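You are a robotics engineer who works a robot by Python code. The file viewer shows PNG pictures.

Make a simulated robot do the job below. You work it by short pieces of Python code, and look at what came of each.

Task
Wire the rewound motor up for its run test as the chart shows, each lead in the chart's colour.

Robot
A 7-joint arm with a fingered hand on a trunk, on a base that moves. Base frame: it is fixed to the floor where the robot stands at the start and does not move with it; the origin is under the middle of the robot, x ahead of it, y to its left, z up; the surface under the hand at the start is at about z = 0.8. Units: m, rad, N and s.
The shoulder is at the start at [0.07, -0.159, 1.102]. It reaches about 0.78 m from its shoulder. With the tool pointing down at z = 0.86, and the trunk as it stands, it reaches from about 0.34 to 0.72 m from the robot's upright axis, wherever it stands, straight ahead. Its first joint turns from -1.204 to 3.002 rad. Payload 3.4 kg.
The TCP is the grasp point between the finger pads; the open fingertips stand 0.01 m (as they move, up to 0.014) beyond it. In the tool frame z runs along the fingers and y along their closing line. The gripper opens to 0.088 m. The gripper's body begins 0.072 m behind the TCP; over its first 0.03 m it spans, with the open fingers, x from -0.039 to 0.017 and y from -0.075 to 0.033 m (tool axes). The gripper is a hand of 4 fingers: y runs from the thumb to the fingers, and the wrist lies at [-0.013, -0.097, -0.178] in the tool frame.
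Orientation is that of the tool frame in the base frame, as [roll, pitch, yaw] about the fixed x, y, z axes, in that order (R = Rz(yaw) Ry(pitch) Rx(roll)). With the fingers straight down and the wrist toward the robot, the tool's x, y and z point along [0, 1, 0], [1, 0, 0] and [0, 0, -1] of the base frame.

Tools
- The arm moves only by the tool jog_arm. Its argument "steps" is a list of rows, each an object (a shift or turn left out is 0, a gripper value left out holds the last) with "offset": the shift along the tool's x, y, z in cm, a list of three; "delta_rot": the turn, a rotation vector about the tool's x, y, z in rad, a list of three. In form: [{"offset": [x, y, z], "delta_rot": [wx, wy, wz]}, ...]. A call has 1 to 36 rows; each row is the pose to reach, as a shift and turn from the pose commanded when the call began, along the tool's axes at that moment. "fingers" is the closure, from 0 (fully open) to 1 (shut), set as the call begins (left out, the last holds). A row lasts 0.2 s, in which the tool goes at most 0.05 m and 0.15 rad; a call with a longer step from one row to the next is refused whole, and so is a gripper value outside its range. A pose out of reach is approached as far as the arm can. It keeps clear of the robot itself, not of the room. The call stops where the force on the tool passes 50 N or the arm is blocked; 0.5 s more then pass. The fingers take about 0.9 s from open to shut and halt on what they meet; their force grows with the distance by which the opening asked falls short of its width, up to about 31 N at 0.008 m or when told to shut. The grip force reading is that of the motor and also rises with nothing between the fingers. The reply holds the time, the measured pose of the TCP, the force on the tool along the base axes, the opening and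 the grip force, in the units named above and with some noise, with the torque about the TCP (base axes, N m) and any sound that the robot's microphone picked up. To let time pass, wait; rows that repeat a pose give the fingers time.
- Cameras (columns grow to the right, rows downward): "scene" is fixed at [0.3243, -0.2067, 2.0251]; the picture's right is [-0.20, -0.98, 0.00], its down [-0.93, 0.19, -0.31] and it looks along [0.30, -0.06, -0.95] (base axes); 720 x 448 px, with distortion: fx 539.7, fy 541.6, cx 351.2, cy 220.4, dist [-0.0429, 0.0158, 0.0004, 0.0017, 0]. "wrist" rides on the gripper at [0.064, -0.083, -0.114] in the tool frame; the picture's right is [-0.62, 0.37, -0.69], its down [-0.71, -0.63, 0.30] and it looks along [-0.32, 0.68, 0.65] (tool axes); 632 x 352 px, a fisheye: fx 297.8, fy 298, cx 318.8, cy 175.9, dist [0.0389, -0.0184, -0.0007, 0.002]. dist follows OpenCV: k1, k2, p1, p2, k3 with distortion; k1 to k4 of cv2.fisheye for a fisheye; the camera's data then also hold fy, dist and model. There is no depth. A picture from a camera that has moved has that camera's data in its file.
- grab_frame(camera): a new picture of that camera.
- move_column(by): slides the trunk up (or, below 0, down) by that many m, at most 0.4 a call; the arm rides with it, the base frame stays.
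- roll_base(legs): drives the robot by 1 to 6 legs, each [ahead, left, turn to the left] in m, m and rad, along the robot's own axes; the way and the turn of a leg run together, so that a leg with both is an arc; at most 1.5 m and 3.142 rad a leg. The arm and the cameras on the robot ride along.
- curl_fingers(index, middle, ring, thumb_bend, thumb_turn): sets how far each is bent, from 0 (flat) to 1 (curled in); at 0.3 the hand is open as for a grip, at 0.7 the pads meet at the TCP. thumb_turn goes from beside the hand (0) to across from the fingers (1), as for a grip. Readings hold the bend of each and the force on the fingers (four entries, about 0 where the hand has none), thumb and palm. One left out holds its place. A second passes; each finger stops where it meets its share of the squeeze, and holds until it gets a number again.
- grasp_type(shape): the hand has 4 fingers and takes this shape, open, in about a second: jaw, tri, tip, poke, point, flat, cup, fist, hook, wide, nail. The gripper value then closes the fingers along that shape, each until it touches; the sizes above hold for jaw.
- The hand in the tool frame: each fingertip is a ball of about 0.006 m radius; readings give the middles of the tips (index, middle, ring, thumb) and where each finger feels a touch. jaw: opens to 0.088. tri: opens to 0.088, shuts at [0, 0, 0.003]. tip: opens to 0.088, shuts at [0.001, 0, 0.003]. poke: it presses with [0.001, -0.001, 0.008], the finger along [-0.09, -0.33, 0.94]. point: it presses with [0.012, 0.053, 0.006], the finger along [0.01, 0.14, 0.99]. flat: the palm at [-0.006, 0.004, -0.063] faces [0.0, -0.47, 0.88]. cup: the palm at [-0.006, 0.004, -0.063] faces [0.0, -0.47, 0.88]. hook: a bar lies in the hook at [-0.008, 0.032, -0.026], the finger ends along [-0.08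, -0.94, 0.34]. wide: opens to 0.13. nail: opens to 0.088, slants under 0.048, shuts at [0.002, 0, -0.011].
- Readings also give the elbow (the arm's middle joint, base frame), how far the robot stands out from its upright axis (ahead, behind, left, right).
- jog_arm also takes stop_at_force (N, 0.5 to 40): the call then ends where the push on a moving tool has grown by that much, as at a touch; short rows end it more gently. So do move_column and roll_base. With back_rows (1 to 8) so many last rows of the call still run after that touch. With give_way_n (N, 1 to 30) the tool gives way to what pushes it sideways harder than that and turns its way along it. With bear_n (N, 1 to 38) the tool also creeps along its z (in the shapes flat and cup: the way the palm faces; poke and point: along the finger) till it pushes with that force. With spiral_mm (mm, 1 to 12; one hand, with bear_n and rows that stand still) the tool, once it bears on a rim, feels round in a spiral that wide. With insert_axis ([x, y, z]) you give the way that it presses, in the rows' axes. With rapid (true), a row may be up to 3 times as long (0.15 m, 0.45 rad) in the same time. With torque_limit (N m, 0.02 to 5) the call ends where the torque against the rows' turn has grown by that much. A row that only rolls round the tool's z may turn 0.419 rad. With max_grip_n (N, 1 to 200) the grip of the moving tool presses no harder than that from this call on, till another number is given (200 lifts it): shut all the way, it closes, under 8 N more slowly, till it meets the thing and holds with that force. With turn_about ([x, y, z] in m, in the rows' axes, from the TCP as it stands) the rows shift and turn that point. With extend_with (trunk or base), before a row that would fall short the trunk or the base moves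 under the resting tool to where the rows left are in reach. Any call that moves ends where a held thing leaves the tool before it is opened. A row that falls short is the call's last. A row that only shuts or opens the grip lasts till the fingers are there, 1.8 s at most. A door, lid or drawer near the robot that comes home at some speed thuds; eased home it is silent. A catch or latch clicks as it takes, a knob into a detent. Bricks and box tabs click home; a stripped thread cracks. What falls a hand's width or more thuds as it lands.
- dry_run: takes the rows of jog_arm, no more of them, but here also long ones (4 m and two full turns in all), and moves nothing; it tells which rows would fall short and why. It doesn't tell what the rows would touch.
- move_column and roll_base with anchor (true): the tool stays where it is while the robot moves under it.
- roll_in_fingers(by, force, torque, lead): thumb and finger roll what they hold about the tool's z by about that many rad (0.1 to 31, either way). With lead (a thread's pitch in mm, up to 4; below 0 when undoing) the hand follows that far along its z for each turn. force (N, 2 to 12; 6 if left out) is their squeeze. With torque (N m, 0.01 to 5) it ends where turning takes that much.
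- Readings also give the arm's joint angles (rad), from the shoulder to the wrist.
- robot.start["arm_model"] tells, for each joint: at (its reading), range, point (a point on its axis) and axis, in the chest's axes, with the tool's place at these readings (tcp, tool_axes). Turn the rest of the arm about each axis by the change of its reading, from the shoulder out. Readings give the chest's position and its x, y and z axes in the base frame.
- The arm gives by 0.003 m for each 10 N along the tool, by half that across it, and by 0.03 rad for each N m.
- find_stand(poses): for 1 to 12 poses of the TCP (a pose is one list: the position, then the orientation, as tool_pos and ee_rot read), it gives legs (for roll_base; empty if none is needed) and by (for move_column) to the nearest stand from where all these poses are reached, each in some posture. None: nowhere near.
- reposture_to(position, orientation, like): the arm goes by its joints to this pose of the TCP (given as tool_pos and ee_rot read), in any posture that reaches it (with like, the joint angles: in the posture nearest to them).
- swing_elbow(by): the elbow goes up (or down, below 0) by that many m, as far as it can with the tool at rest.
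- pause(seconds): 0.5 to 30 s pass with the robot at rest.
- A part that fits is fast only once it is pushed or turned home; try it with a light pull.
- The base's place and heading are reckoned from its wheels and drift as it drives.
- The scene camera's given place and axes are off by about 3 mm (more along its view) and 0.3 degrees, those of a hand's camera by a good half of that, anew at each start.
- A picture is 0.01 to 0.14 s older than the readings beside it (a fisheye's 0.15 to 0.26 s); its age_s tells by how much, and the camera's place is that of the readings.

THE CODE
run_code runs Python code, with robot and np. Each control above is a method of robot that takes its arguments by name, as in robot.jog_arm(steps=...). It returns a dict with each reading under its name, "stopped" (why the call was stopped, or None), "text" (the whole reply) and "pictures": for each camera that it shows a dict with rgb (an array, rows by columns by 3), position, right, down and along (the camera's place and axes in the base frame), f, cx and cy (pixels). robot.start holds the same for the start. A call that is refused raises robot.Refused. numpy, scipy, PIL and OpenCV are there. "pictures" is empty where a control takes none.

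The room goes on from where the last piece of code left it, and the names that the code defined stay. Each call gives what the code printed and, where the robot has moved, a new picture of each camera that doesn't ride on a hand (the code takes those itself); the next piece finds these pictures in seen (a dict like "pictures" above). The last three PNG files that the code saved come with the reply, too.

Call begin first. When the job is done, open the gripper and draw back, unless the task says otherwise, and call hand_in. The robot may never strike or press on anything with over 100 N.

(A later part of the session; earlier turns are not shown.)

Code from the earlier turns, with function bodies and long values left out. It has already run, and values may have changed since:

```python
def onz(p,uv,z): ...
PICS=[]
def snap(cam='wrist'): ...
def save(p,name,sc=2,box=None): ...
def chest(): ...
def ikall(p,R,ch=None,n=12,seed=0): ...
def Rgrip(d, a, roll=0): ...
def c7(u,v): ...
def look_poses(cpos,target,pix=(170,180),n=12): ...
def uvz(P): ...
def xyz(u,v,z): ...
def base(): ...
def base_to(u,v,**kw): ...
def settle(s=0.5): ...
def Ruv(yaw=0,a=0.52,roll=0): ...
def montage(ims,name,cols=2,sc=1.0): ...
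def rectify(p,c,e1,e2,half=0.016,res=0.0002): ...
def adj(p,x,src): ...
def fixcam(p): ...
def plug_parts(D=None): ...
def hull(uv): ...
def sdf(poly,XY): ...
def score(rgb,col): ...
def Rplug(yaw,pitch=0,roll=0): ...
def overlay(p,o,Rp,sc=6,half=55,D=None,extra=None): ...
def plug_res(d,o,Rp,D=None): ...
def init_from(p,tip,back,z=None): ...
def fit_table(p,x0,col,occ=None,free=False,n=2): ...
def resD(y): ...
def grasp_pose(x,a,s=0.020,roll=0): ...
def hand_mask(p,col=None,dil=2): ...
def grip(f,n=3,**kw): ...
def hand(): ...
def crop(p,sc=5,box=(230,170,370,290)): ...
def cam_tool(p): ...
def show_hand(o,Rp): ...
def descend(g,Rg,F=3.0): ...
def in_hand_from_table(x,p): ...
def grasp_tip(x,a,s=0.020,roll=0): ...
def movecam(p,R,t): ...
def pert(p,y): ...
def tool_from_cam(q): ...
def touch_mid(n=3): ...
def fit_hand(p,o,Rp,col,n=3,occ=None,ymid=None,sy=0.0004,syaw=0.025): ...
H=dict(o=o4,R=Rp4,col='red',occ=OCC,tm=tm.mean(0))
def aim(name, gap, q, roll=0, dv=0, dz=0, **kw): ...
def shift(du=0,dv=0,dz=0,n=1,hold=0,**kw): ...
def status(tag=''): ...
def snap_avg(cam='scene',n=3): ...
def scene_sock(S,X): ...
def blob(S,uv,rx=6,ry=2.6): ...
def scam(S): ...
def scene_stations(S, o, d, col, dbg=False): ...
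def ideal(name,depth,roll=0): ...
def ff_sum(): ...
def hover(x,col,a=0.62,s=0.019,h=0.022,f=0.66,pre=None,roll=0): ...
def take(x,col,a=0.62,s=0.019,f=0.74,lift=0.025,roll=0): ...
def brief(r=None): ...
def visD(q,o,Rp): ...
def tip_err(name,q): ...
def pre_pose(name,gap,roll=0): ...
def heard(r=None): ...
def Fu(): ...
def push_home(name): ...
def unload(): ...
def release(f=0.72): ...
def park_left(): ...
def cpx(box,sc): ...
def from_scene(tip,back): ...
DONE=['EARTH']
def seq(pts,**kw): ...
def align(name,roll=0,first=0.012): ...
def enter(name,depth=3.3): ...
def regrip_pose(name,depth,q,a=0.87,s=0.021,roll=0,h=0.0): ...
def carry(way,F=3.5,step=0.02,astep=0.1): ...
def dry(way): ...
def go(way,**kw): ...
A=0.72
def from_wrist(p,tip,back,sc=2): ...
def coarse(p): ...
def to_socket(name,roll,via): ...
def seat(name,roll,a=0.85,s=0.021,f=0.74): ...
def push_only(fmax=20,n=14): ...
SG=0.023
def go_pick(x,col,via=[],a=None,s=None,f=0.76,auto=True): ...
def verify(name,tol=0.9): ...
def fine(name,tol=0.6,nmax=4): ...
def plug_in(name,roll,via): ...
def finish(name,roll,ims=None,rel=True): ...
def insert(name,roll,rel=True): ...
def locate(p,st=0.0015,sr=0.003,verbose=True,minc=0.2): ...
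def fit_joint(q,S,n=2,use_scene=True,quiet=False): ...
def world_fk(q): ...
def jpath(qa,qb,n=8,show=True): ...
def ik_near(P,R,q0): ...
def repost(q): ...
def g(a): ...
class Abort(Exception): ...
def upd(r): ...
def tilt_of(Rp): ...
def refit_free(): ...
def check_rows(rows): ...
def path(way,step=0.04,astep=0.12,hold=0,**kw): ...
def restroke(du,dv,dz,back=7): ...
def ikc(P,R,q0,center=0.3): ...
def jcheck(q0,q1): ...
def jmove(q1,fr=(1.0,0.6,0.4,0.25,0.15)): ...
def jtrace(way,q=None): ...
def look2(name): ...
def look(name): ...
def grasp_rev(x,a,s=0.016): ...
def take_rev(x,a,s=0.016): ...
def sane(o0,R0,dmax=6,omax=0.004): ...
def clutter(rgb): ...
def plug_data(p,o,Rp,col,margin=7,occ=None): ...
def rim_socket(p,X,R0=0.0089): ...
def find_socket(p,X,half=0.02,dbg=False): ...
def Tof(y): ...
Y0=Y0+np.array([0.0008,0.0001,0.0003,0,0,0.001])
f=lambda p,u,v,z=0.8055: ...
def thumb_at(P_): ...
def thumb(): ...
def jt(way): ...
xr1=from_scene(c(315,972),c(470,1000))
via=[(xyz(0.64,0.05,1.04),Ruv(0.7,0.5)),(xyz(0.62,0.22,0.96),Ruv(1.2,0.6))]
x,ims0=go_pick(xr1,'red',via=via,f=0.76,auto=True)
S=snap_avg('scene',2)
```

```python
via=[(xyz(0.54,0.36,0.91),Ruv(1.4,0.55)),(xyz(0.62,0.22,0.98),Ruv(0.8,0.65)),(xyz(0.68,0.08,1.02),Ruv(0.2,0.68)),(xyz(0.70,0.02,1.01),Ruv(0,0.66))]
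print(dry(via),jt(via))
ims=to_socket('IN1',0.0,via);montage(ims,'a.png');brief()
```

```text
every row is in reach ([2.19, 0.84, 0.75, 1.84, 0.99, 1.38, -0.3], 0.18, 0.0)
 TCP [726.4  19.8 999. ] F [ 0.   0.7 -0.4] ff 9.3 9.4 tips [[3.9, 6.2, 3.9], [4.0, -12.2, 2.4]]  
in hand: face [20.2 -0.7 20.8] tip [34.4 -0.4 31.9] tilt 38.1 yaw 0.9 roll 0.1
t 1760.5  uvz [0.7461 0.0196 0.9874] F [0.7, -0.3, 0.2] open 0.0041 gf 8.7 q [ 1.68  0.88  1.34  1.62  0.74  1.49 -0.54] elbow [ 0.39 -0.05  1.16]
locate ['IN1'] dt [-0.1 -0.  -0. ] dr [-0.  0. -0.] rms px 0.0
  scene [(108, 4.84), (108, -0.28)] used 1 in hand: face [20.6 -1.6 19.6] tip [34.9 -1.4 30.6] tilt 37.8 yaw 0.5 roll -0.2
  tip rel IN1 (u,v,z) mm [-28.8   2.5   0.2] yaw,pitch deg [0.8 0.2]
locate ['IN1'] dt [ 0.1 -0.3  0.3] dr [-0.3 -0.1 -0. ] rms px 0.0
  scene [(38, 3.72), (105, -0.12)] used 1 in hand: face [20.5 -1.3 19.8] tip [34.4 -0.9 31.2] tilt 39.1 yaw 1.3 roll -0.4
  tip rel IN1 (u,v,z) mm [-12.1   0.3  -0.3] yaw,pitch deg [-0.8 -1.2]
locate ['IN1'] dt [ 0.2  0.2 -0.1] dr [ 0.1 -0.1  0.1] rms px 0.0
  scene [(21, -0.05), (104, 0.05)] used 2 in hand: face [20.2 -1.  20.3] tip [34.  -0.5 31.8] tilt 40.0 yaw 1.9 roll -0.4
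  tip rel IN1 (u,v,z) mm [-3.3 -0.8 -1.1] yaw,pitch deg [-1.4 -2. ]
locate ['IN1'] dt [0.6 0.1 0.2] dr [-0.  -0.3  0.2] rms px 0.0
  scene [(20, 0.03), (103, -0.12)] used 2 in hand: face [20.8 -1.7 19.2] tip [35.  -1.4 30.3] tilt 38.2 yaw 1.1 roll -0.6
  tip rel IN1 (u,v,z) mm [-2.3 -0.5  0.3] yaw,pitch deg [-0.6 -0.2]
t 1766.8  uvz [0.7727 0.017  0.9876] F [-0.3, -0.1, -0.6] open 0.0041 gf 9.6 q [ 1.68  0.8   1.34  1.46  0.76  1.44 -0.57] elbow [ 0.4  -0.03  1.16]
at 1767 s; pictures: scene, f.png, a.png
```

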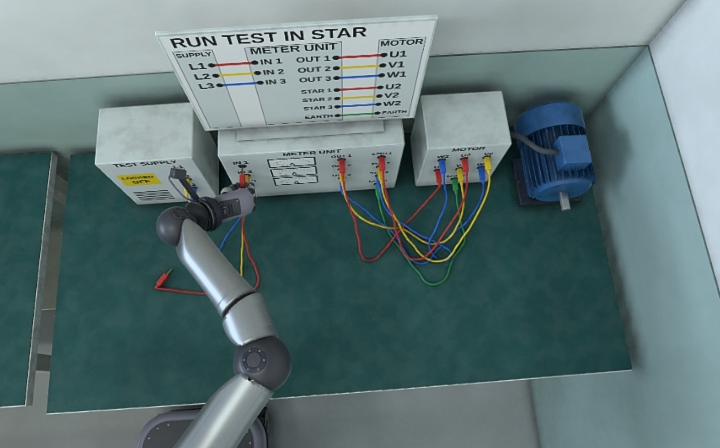

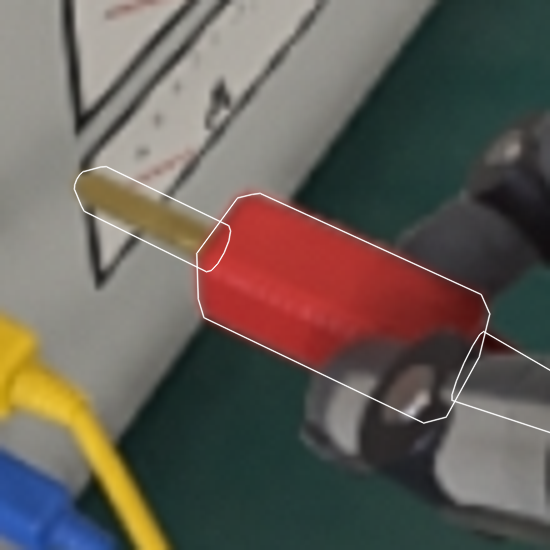

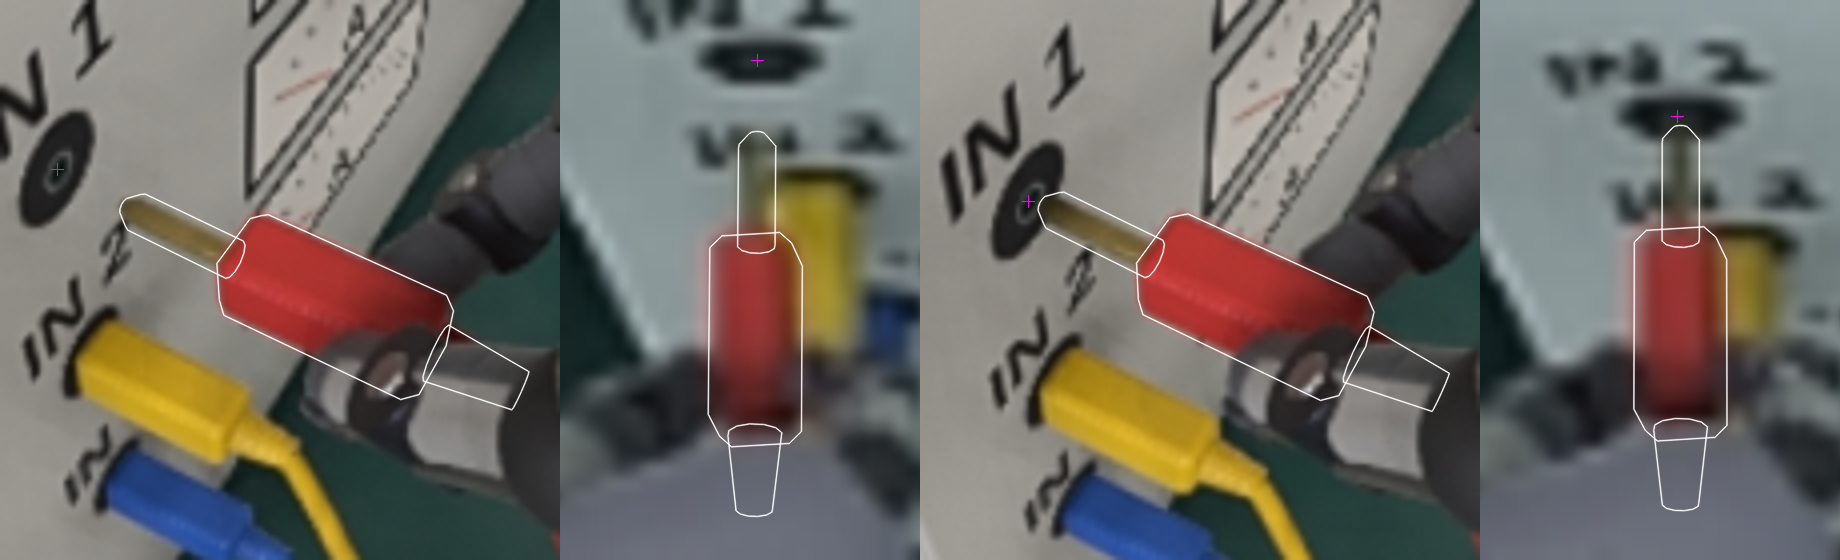

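```python
ok,im1=enter('IN1')
if ok and Fu()>-2:
    print(finish('IN1',0.0,[im1]),DONE);brief()
else: save(im1,'a.png',1.5)
```

```text
enter TCP [776.7  18.  987.6] F [-0.2 -0.6  0.3] ff 9.7 9.4 tips [[3.9, 6.2, 3.9], [3.5, -12.0, 3.2]]  
locate ['IN1'] dt [ 0.3 -0.   0.1] dr [-0.  -0.2  0.1] rms px 0.0
  scene [(15, 0.04), (106, -0.07)] used 2 in hand: face [20.3 -1.3 19.6] tip [34.2 -0.7 31.1] tilt 39.5 yaw 1.9 roll -0.6
  tip rel IN1 (u,v,z) mm [ 2.8 -0.2 -0.5] yaw,pitch deg [-1.5 -1.6]
IN
mid TCP [785.2  16.6 986.7] F [-2.5  1.   0.2] ff 19.6 20.4 tips [[1.2, 7.3, 3.8], [1.9, -11.1, 2.8]]  
at catch TCP [788.6  17.3 987.8] F [-5.5  0.3  0.8] ff 20.4 20.9 tips [[1.2, 7.3, 3.8], [0.4, -11.0, 2.6]]  
unloaded TCP [789.6  16.1 987.7] F [-0.6  0.5  0.8] ff 9.7 9.9 tips [[1.2, 7.7, 3.9], [0.9, -11.9, 2.3]]  
locate ['IN1'] dt [-0.1 -0.  -0. ] dr [ 0.   0.1 -0. ] rms px 0.0
locate ['IN1'] dt [ 0.7  0.5 -0. ] dr [ 0.3 -0.3  0.4] rms px 0.0
regrip off [0.7 0.4 0.5]
open 0.0048 gf 22.4 ff [20.9, 0.0, 0.1, 0.1, 20.9, 0.0] tips [[1.5, 8.1, 3.4], [-7.4, -2.8, -48.8], [-0.3, -10.0, 2.4]] touch [[0.0007, 0.0067, 0.0023], None, None, [-0.0002, -0.0063, 0.0016]] F [0.37, 0.02, 0.1]
  push 0 [-2.9  1.  -0.5] 790.2  [ 0.    0.01 -0.01] [1.5, -0.3]
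  push 1 [-5.1  0.8  0.4] 790.7  [-0.01  0.03 -0.01] [1.5, -0.3]
  push 2 [-8.8  0.2  0.1] 791.0  [ 0.04  0.03 -0.02] [1.5, -0.3]
  push 3 [-9.6  0.5  0.3] 792.3  [ 0.03  0.   -0.04] [1.5, -0.3]
  push 4 [-10.6   0.4  -0.4] 796.6 heard: snap [-0.03  0.04 -0.04] [1.5, -0.3]
  push 5 [-9.6  1.2 -0.2] 796.5  [-0.02  0.02 -0.08] [1.5, -0.3]
  push 6 [-13.    1.    0.1] 797.0  [-0.01  0.06 -0.06] [1.5, -0.3]
unloaded TCP [794.   18.4 985.8] F [-0.8  0.5  0.1] ff 20.5 21.1 tips [[1.5, 8.1, 3.4], [0.7, -9.8, 3.0]]  
True ['EARTH', 'MEARTH', 'W1', 'OUT3', 'OUT2', 'V1', 'U1', 'OUT1', 'W2', 'STAR3', 'STAR2', 'V2', 'U2', 'STAR1', 'L3', 'IN3', 'IN2', 'L2', 'IN1']
t 1793.0  uvz [0.7438 0.0196 1.0452] F [0.4, 0.1, 0.4] open 0.0265 gf 0.2 q [ 1.76  0.94  1.36  1.74  0.65  1.53 -0.43] elbow [ 0.37 -0.07  1.17]
at 1793 s; pictures: scene, m.png
```

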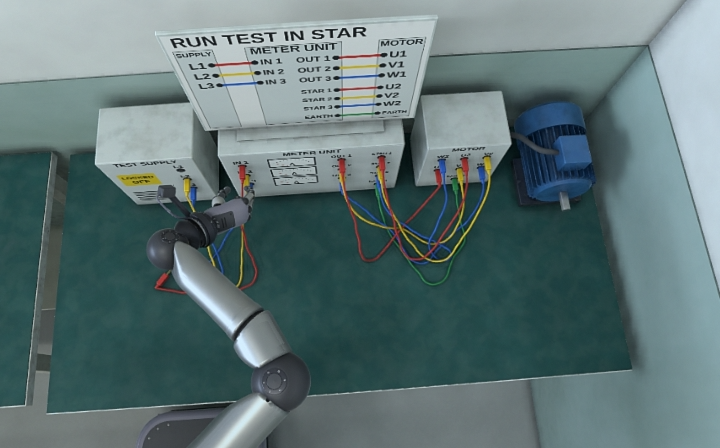

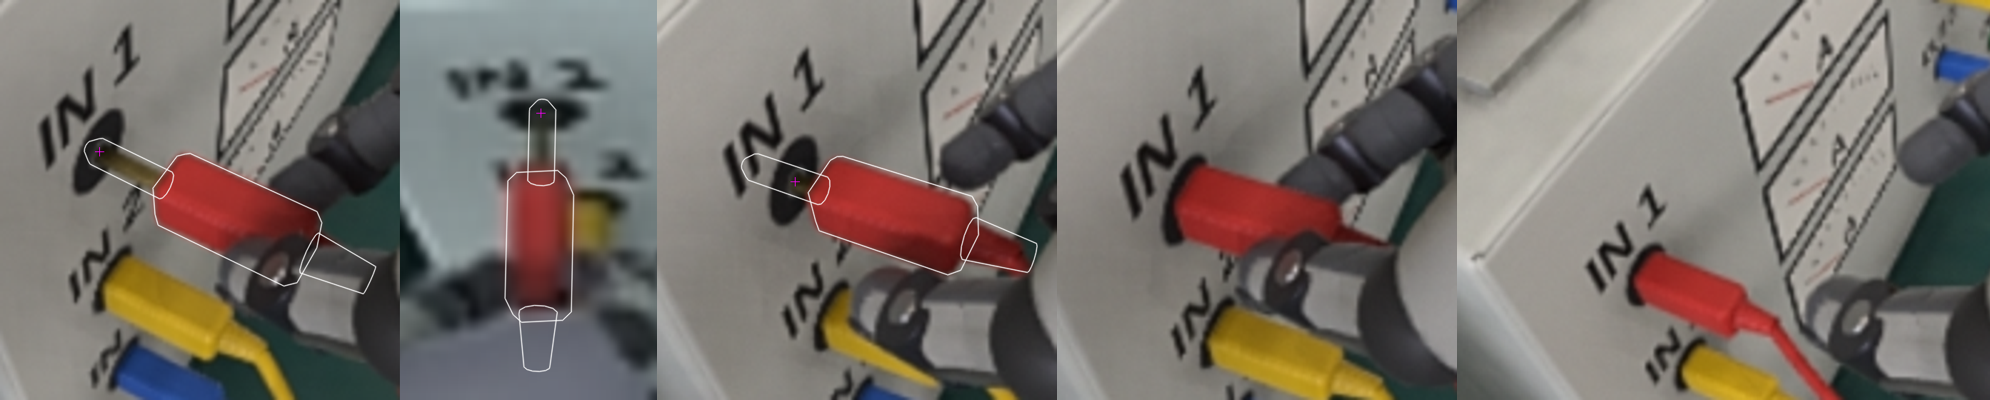

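```python
go([(xyz(0.68,0.08,1.08),Ruv(0.1,0.6)),(xyz(0.66,0.24,1.03),Ruv(0.3,0.5)),(xyz(0.62,0.27,0.92),Ruv(0.3,0.4))],step=0.03);settle();brief()
p=fixcam(snap());save(p,'w.png',2)
x=from_scene((172,268.5),(157,285))
gp,Rg=grasp_tip(x,A,SG)
way=[(gp+[0,0,0.09],Rg),(gp,Rg)];print(dry(way),jt(way))
print([(round(float(m),2),np.round(q,2).tolist()) for m,q,el in sorted(ikall(gp,Rg,n=10),key=lambda a:-a[0])[:3]])
```

```text
t 1797.2  uvz [0.6212 0.2708 0.9187] F [-0.6, 0.7, -0.3] open 0.0265 gf 0.1 q [ 1.74  0.36  1.18  1.87  1.07  1.71 -0.2 ] elbow [0.46 0.07 1.18]
plug face uvz [0.643 0.23  0.806] yaw rel -43
every row is in reach ([1.53, -0.19, 0.74, 1.01, 1.65, 1.72, 0.59], 0.21, 0.0)
[(0.22, [1.52, -0.19, 0.76, 1.01, 1.63, 1.73, 0.59]), (0.21, [1.52, -0.19, 0.75, 1.01, 1.64, 1.73, 0.59]), (0.21, [1.52, -0.19, 0.75, 1.01, 1.64, 1.73, 0.59])]
at 1797 s; pictures: scene, w.png
```

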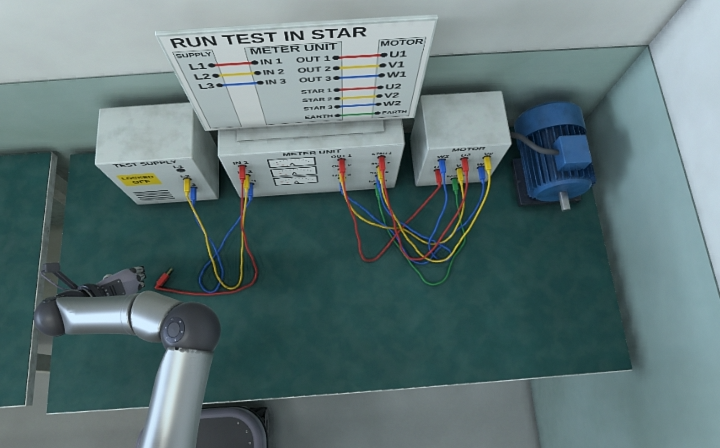

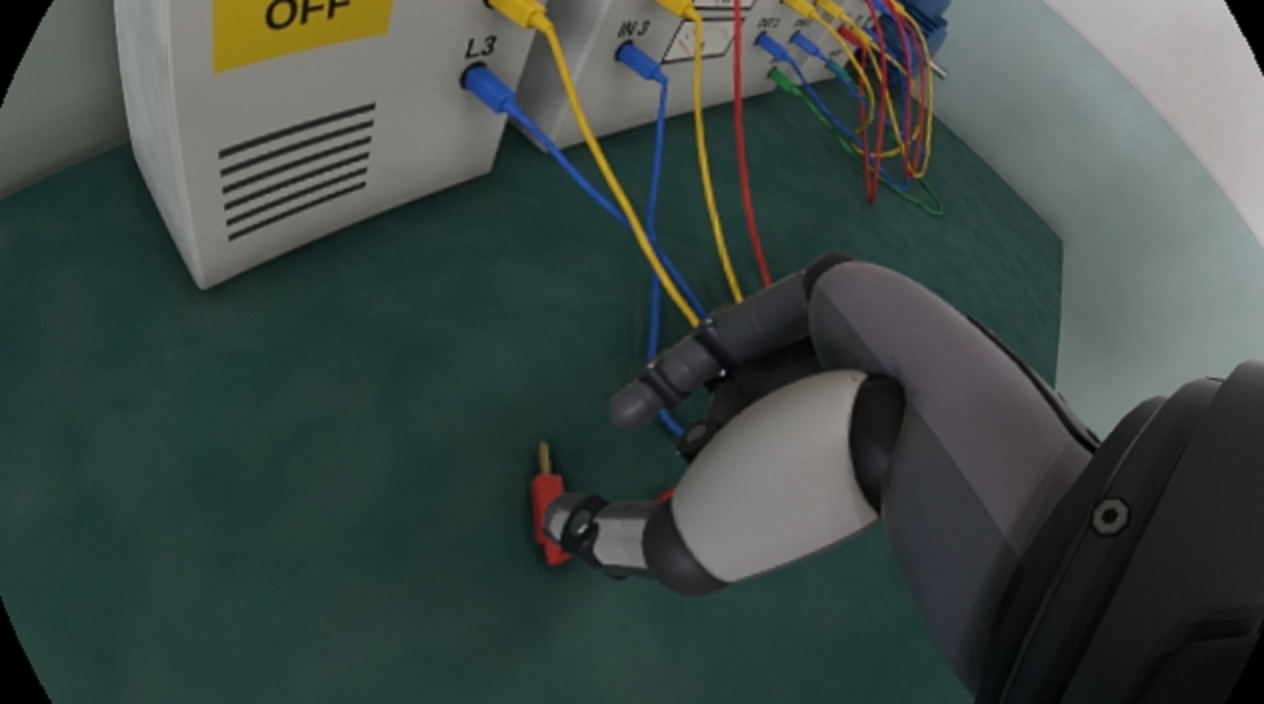

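```python
x2,im=hover(x,'red',a=A,s=0.021,pre=[(gp+[0,0,0.09],Rg)],f=0.72);brief()
montage([im,crop(PICS[-1],4,(220,170,400,310))],'m.png')
```

```text
hover fit shift mm [ 0.2 -0.3] deg 2.8 rms 0.125 pose err [ 2.5 -0.8  3.5]
t 1800.7  uvz [0.6283 0.2449 0.8349] F [-0.3, 0.1, -0.5] open 0.0265 gf 0.0 q [ 1.62 -0.19  0.72  1.09  1.71  1.71  0.59] elbow [0.46 0.21 1.14]
at 1801 s; pictures: scene, m.png
```

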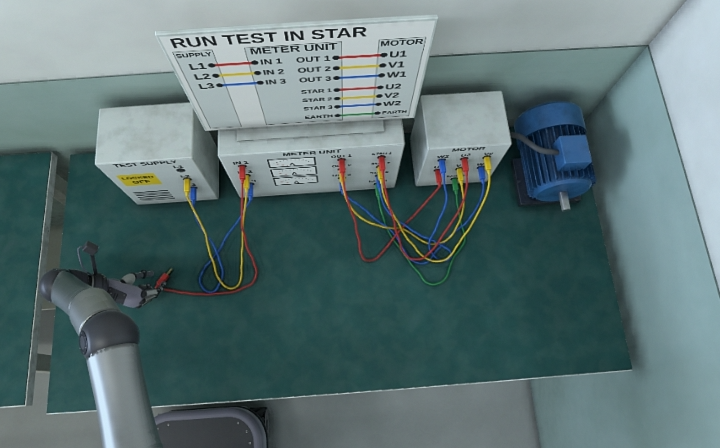

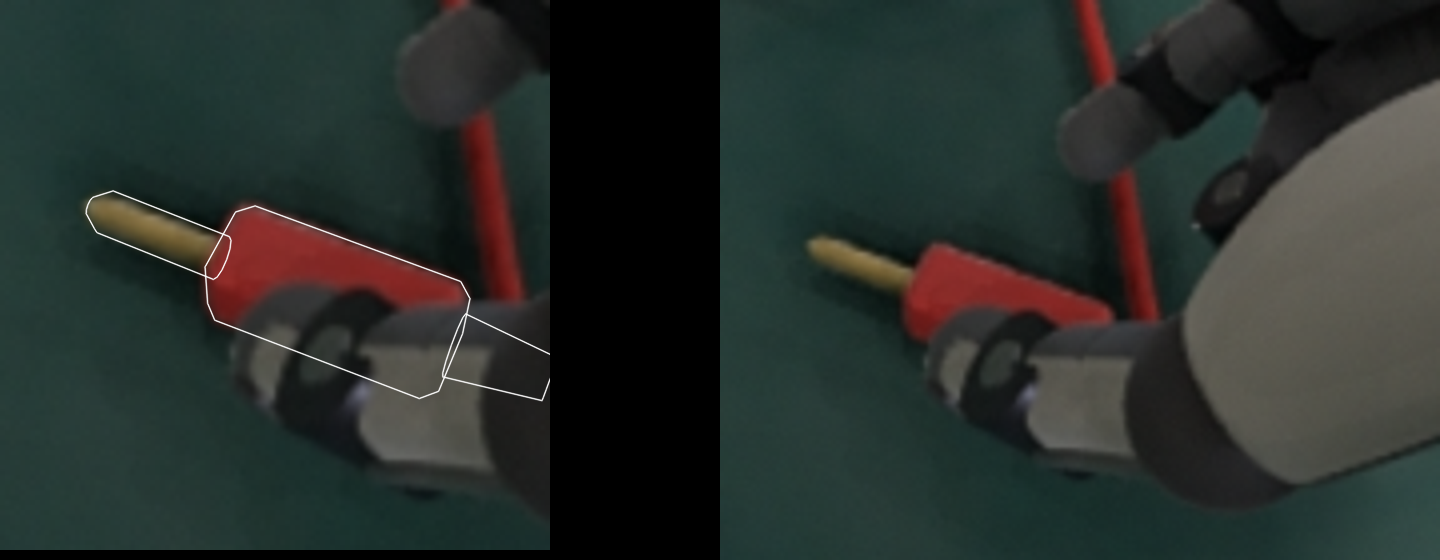

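```python
p=fixcam(PICS[-1]);Rp=Rplug(x2[3])
C=np.array([Rp.T@(onz(p,uv,0.804)-x2[:3]) for uv in ((327.5,247.5),(321,220),(311,172.5))]);print(np.round(C*1000,1))
ft=np.array([-0.021,-0.0145]);d=C[2,:2]-C[0,:2];d/=np.linalg.norm(d);gap=abs((ft-C[0,:2])@[-d[1],d[0]])-0.0087;print('gap mm',gap*1000)
if gap>0.0:
    im0=take(x2,'red',a=A,s=0.021,f=0.78);brief();save(im0,'m.png',1)
```

```text
[[-34.5 -11.4  -2.1]
 [-23.8 -29.8  -2.1]
 [ -2.4 -68.6  -2.1]]
gap mm 1.550408223601604
down 3 TCP-g [-0.7  0.7  0.7] ff [1.4, 0.0, 0.0, 0.0, 0.7, 0.1]
in hand: face [15.7 -0.6 19. ] tip [29.3 -0.6 30.9] tilt 41.3 yaw 0.0 roll 0.1
open 0.0074 gf 9.1 ff [8.8, 0.0, 0.0, 0.0, 9.8, 0.0] tips [[0.2, 9.3, 2.9], [-7.3, -1.6, -49.0], [1.3, -10.5, 2.9]] touch [[0.0011, 0.0057, 0.003], None, None, [0.0003, -0.0063, 0.0035]] F [0.28, -0.05, 1.18]
open 0.0075 gf 8.9 ff [9.0, 0.1, 0.0, 0.0, 8.9, 0.1] tips [[0.7, 10.2, 3.3], [-7.3, -1.6, -49.0], [1.3, -10.5, 2.9]] touch [[0.0009, 0.0069, 0.0035], None, None, [0.0013, -0.0054, 0.0031]] F [-0.43, -0.19, 0.16]
in hand: face [16.1  0.3 18.7] tip [29.5  0.4 30.8] tilt 42.1 yaw 0.4 roll 0.3
t 1810.5  uvz [0.6225 0.243  0.8345] F [0.3, -0.3, -0.1] open 0.0075 gf 8.9 q [ 1.66 -0.16  0.71  1.21  1.68  1.67  0.61] elbow [0.46 0.21 1.15]
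at 1811 s; pictures: scene, m.png
```

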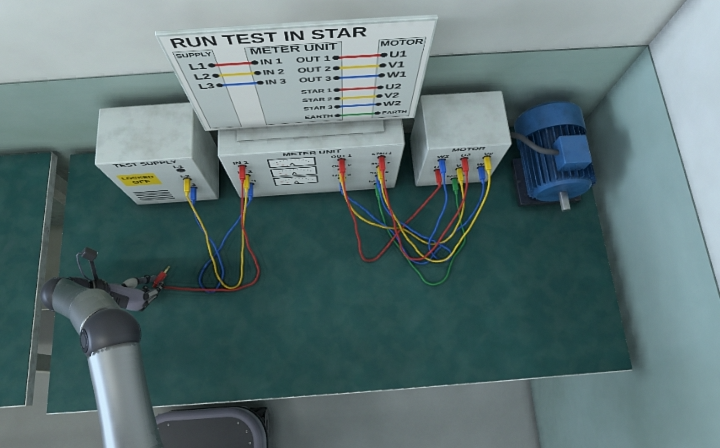

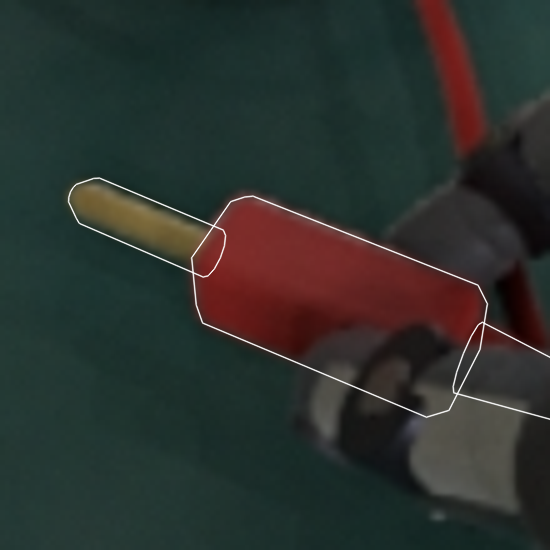

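```python
via=[(xyz(0.60,0.21,0.91),Ruv(-0.4,0.6)),(xyz(0.65,0.16,1.0),Ruv(-0.1,0.65)),(xyz(0.70,0.15,1.01),Ruv(0,A))]
print(dry(via),jt(via))
ims=to_socket('L1',0.0,via);montage(ims,'a.png');brief()
```

```text
every row is in reach ([2.28, 0.32, 0.63, 1.81, 1.29, 1.31, 0.06], 0.31, 0.0)
 TCP [729.3 150.6 996.2] F [ 0.1  0.7 -0.6] ff 8.7 8.7 tips [[1.2, 9.0, 3.2], [1.3, -10.5, 2.9]]  
in hand: face [16.2  0.5 18.8] tip [29.6  0.7 30.8] tilt 41.7 yaw 0.8 roll 0.2
t 1816.0  uvz [0.7497 0.1488 0.989 ] F [0.4, 0.0, -0.7] open 0.0079 gf 8.8 q [ 2.12  0.28  0.65  1.57  1.25  1.26 -0.04] elbow [0.43 0.08 1.27]
locate ['L1'] dt [-0.2 -0.1 -0.1] dr [-0.   0.1 -0.1] rms px 0.0
  scene [(121, 6.54), (101, -0.08)] used 1 in hand: face [16.8 -0.  17.7] tip [30.5  0.1 29.4] tilt 40.6 yaw 0.5 roll 0.2
  tip rel L1 (u,v,z) mm [-29.   -0.    2.1] yaw,pitch deg [0.2 0.6]
locate ['L1'] dt [-0.6 -0.1 -0.2] dr [ 0.   0.4 -0.2] rms px 0.0
  scene [(58, 6.45), (96, -0.11)] used 1 in hand: face [16.7  0.1 18. ] tip [30.1  0.5 29.9] tilt 41.5 yaw 1.1 roll 0.3
  tip rel L1 (u,v,z) mm [-11.2   0.5  -1. ] yaw,pitch deg [-0.3 -0.8]
locate ['L1'] dt [-0.9 -0.4 -0.2] dr [-0.1  0.5 -0.4] rms px 0.0
  scene [(20, 0.07), (97, -0.11)] used 2 in hand: face [16.  -0.  18.4] tip [28.8  0.6 31.1] tilt 44.9 yaw 2.1 roll 0.2
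  tip rel L1 (u,v,z) mm [-3.8 -0.1 -0.5] yaw,pitch deg [-1.4 -4.2]
t 1819.9  uvz [0.7757 0.1487 0.9899] F [0.4, 0.8, 0.4] open 0.0078 gf 8.6 q [ 2.07  0.25  0.67  1.42  1.28  1.23 -0.13] elbow [0.44 0.09 1.26]
at 1820 s; pictures: scene, f.png, a.png
```

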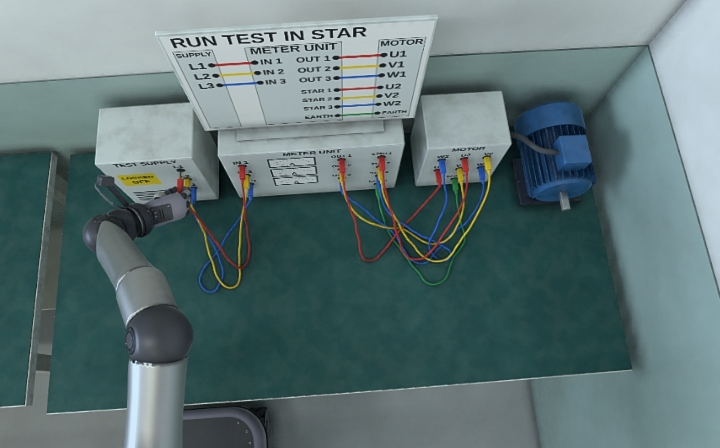

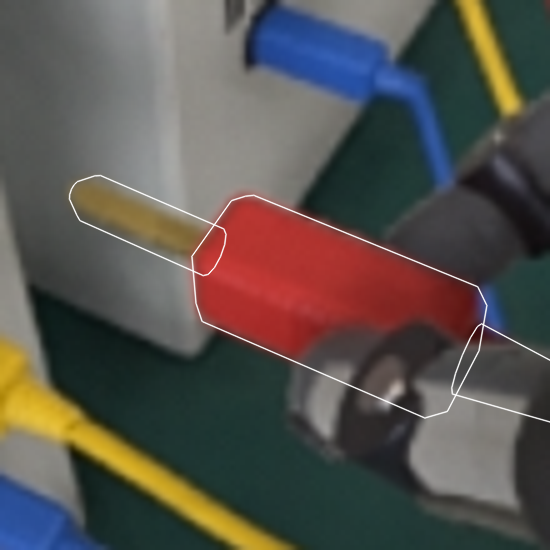

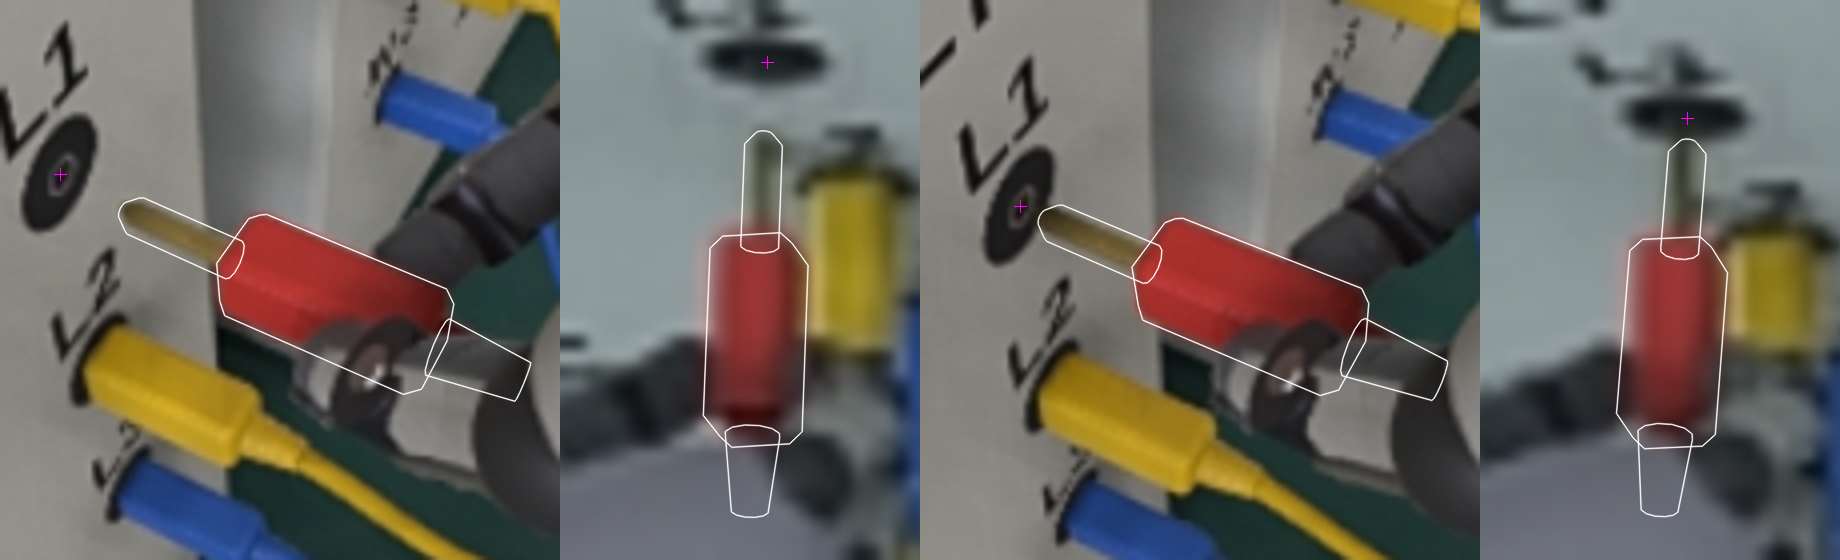

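```python
ok,im1=enter('L1')
if ok and Fu()>-2:
    H['ang']=np.clip(H['ang'],-0.03,0.03)
    print(finish('L1',0.0,[im1]),DONE);brief()
else: save(im1,'a.png',1.5)
```

```text
enter TCP [782.9 149.  989.5] F [-0.6 -0.1  0.2] ff 8.8 8.7 tips [[1.2, 9.0, 3.2], [0.7, -9.6, 1.9]]  
locate ['L1'] dt [-0.6 -0.2 -0.1] dr [-0.1  0.3 -0.3] rms px 0.0
  scene [(17, 0.03), (99, -0.07)] used 2 in hand: face [15.8  0.3 18.9] tip [28.8  0.9 31.3] tilt 43.8 yaw 1.8 roll -0.0
  tip rel L1 (u,v,z) mm [ 3.5 -0.1 -0.1] yaw,pitch deg [-1.1 -3.1]
IN
mid TCP [790.5 148.7 987.3] F [-2.9 -0.3  0.1] ff 18.9 19.4 tips [[1.2, 9.0, 3.2], [1.1, -10.4, 2.0]]  
at catch TCP [792.  147.8 989.3] F [-6.4 -0.   0.2] ff 19.5 19.9 tips [[1.2, 9.0, 3.2], [1.1, -8.0, 2.0]]  
unloaded TCP [791.3 148.5 986.8] F [-0.5  0.7  0.2] ff 8.3 9.1 tips [[1.2, 9.0, 3.2], [1.5, -10.8, 2.8]]  
locate ['L1'] dt [-0.8 -0.2 -0.1] dr [-0.1  0.4 -0.3] rms px 0.0
locate ['L1'] dt [ 0.1  0.3 -0.2] dr [ 0.2 -0.   0.1] rms px 0.0
regrip off [0.1 0.1 0.5]
open 0.0058 gf 22.1 ff [20.6, 0.0, 0.1, 0.1, 20.2, 0.0] tips [[0.4, 6.9, 3.4], [-7.5, -1.7, -49.3], [0.3, -11.2, 1.5]] touch [[0.0001, 0.0046, 0.0023], None, None, [0.0005, -0.0075, 0.0019]] F [0.31, -0.37, 0.14]
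  push 0 [-1.2 -0.8  0. ] 791.0  [ 0.01 -0.02 -0.06] [0.4, 0.3]
  push 1 [-5.  -0.7  0.3] 791.5  [-0.01  0.06 -0.04] [0.4, -1.5]
  push 2 [-6.9 -1.  -0.2] 792.8  [-0.05 -0.03 -0.02] [0.4, -0.6]
  push 3 [-9.2 -0.6 -0.1] 794.3  [-0.02  0.01 -0.03] [0.4, -0.6]
  push 4 [-11.9  -0.    0.1] 794.6  [-0.01 -0.01 -0.03] [1.2, -1.4]
  push 5 [-9.2 -0.9  0.1] 797.5 heard: snap [-0.05  0.02 -0.03] [1.2, -1.4]
  push 6 [-12.6  -0.   -0.2] 797.9  [ 0.01  0.02 -0.04] [1.2, -0.5]
unloaded TCP [794.9 147.  985.9] F [0.6 0.9 0.2] ff 19.7 20.6 tips [[1.2, 6.9, 3.8], [3.3, -11.2, 1.9]]  
True ['EARTH', 'MEARTH', 'W1', 'OUT3', 'OUT2', 'V1', 'U1', 'OUT1', 'W2', 'STAR3', 'STAR2', 'V2', 'U2', 'STAR1', 'L3', 'IN3', 'IN2', 'L2', 'IN1', 'L1']
t 1844.8  uvz [0.7439 0.1479 1.0464] F [-0.8, -0.2, 0.3] open 0.0261 gf 0.0 q [2.26 0.31 0.65 1.68 1.22 1.3  0.05] elbow [0.41 0.07 1.3 ]
at 1845 s; pictures: scene, m.png
```

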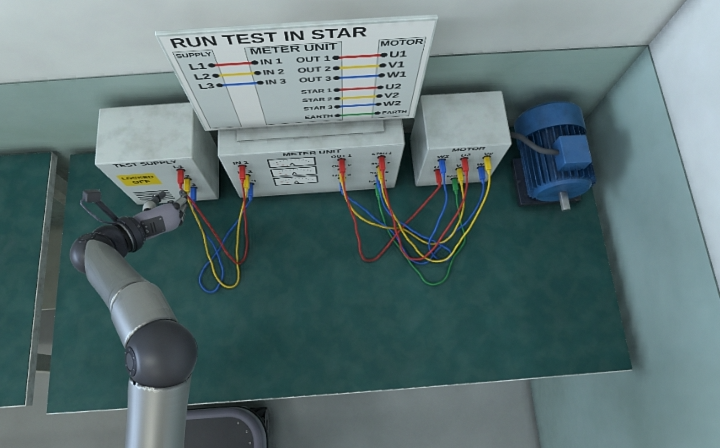

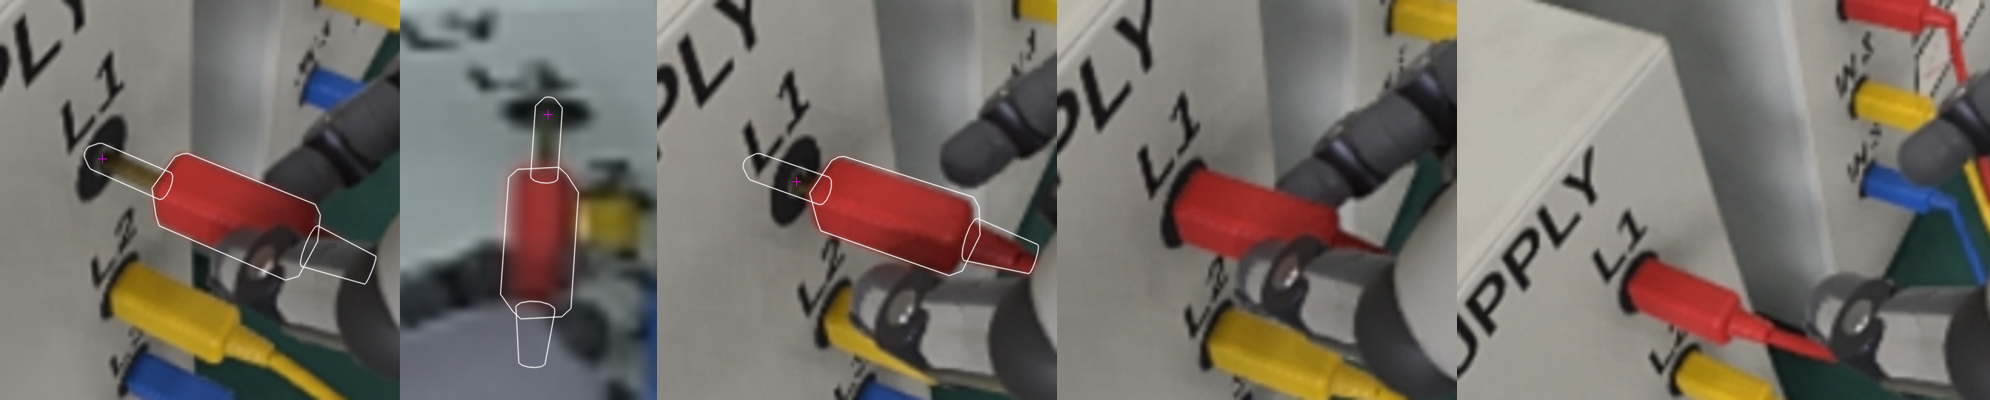

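```python
INS=[]
def shot(): settle(0.8);p=pert(fixcam(snap_avg('wrist',2)),Y0);INS.append(p);return p
go([(xyz(0.71,0.22,1.07),Ruv(0,0.72)),(xyz(0.73,0.24,0.97),Ruv(0.1,0.72)),(xyz(0.76,0.235,0.92),Ruv(0.1,0.72))],step=0.02);a=shot()
go([(xyz(0.73,0.24,1.0),Ruv(0.1,0.72)),(xyz(0.72,0.20,1.08),Ruv(0,0.6)),(xyz(0.74,0.04,1.06),Ruv(0.1,0.55))],step=0.02);b=shot()
go([(xyz(0.72,-0.11,1.08),Ruv(0,0.72)),(xyz(0.76,-0.12,0.96),Ruv(0,0.72))],step=0.02);c_=shot();brief()
montage([a,b,c_],'m.png',cols=1,sc=2)
```

```text
t 1858.3  uvz [ 0.7591 -0.1201  0.9613] F [-0.7, 0.7, 0.1] open 0.0261 gf 0.0 q [ 2.12  0.8   0.46  1.39  0.98  0.85 -0.38] elbow [ 0.38 -0.05  1.23]
at 1858 s; pictures: scene
```

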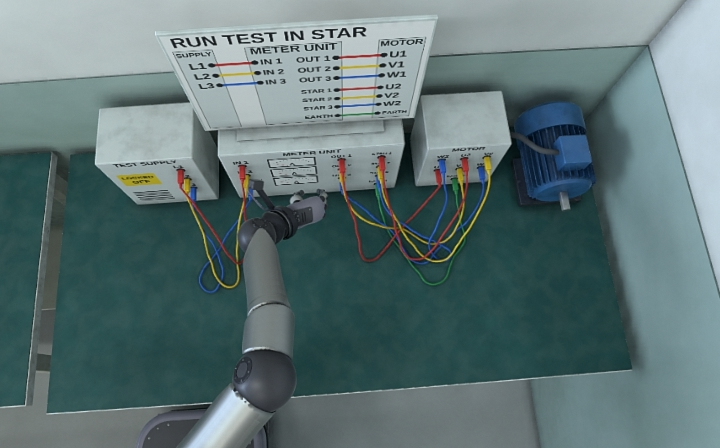

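```python
save(a,'i1.png',2.8);save(b,'i2.png',2.8);save(c_,'i3.png',2.8)
```

```text
at 1858 s; pictures: i1.png, i2.png, i3.png
```

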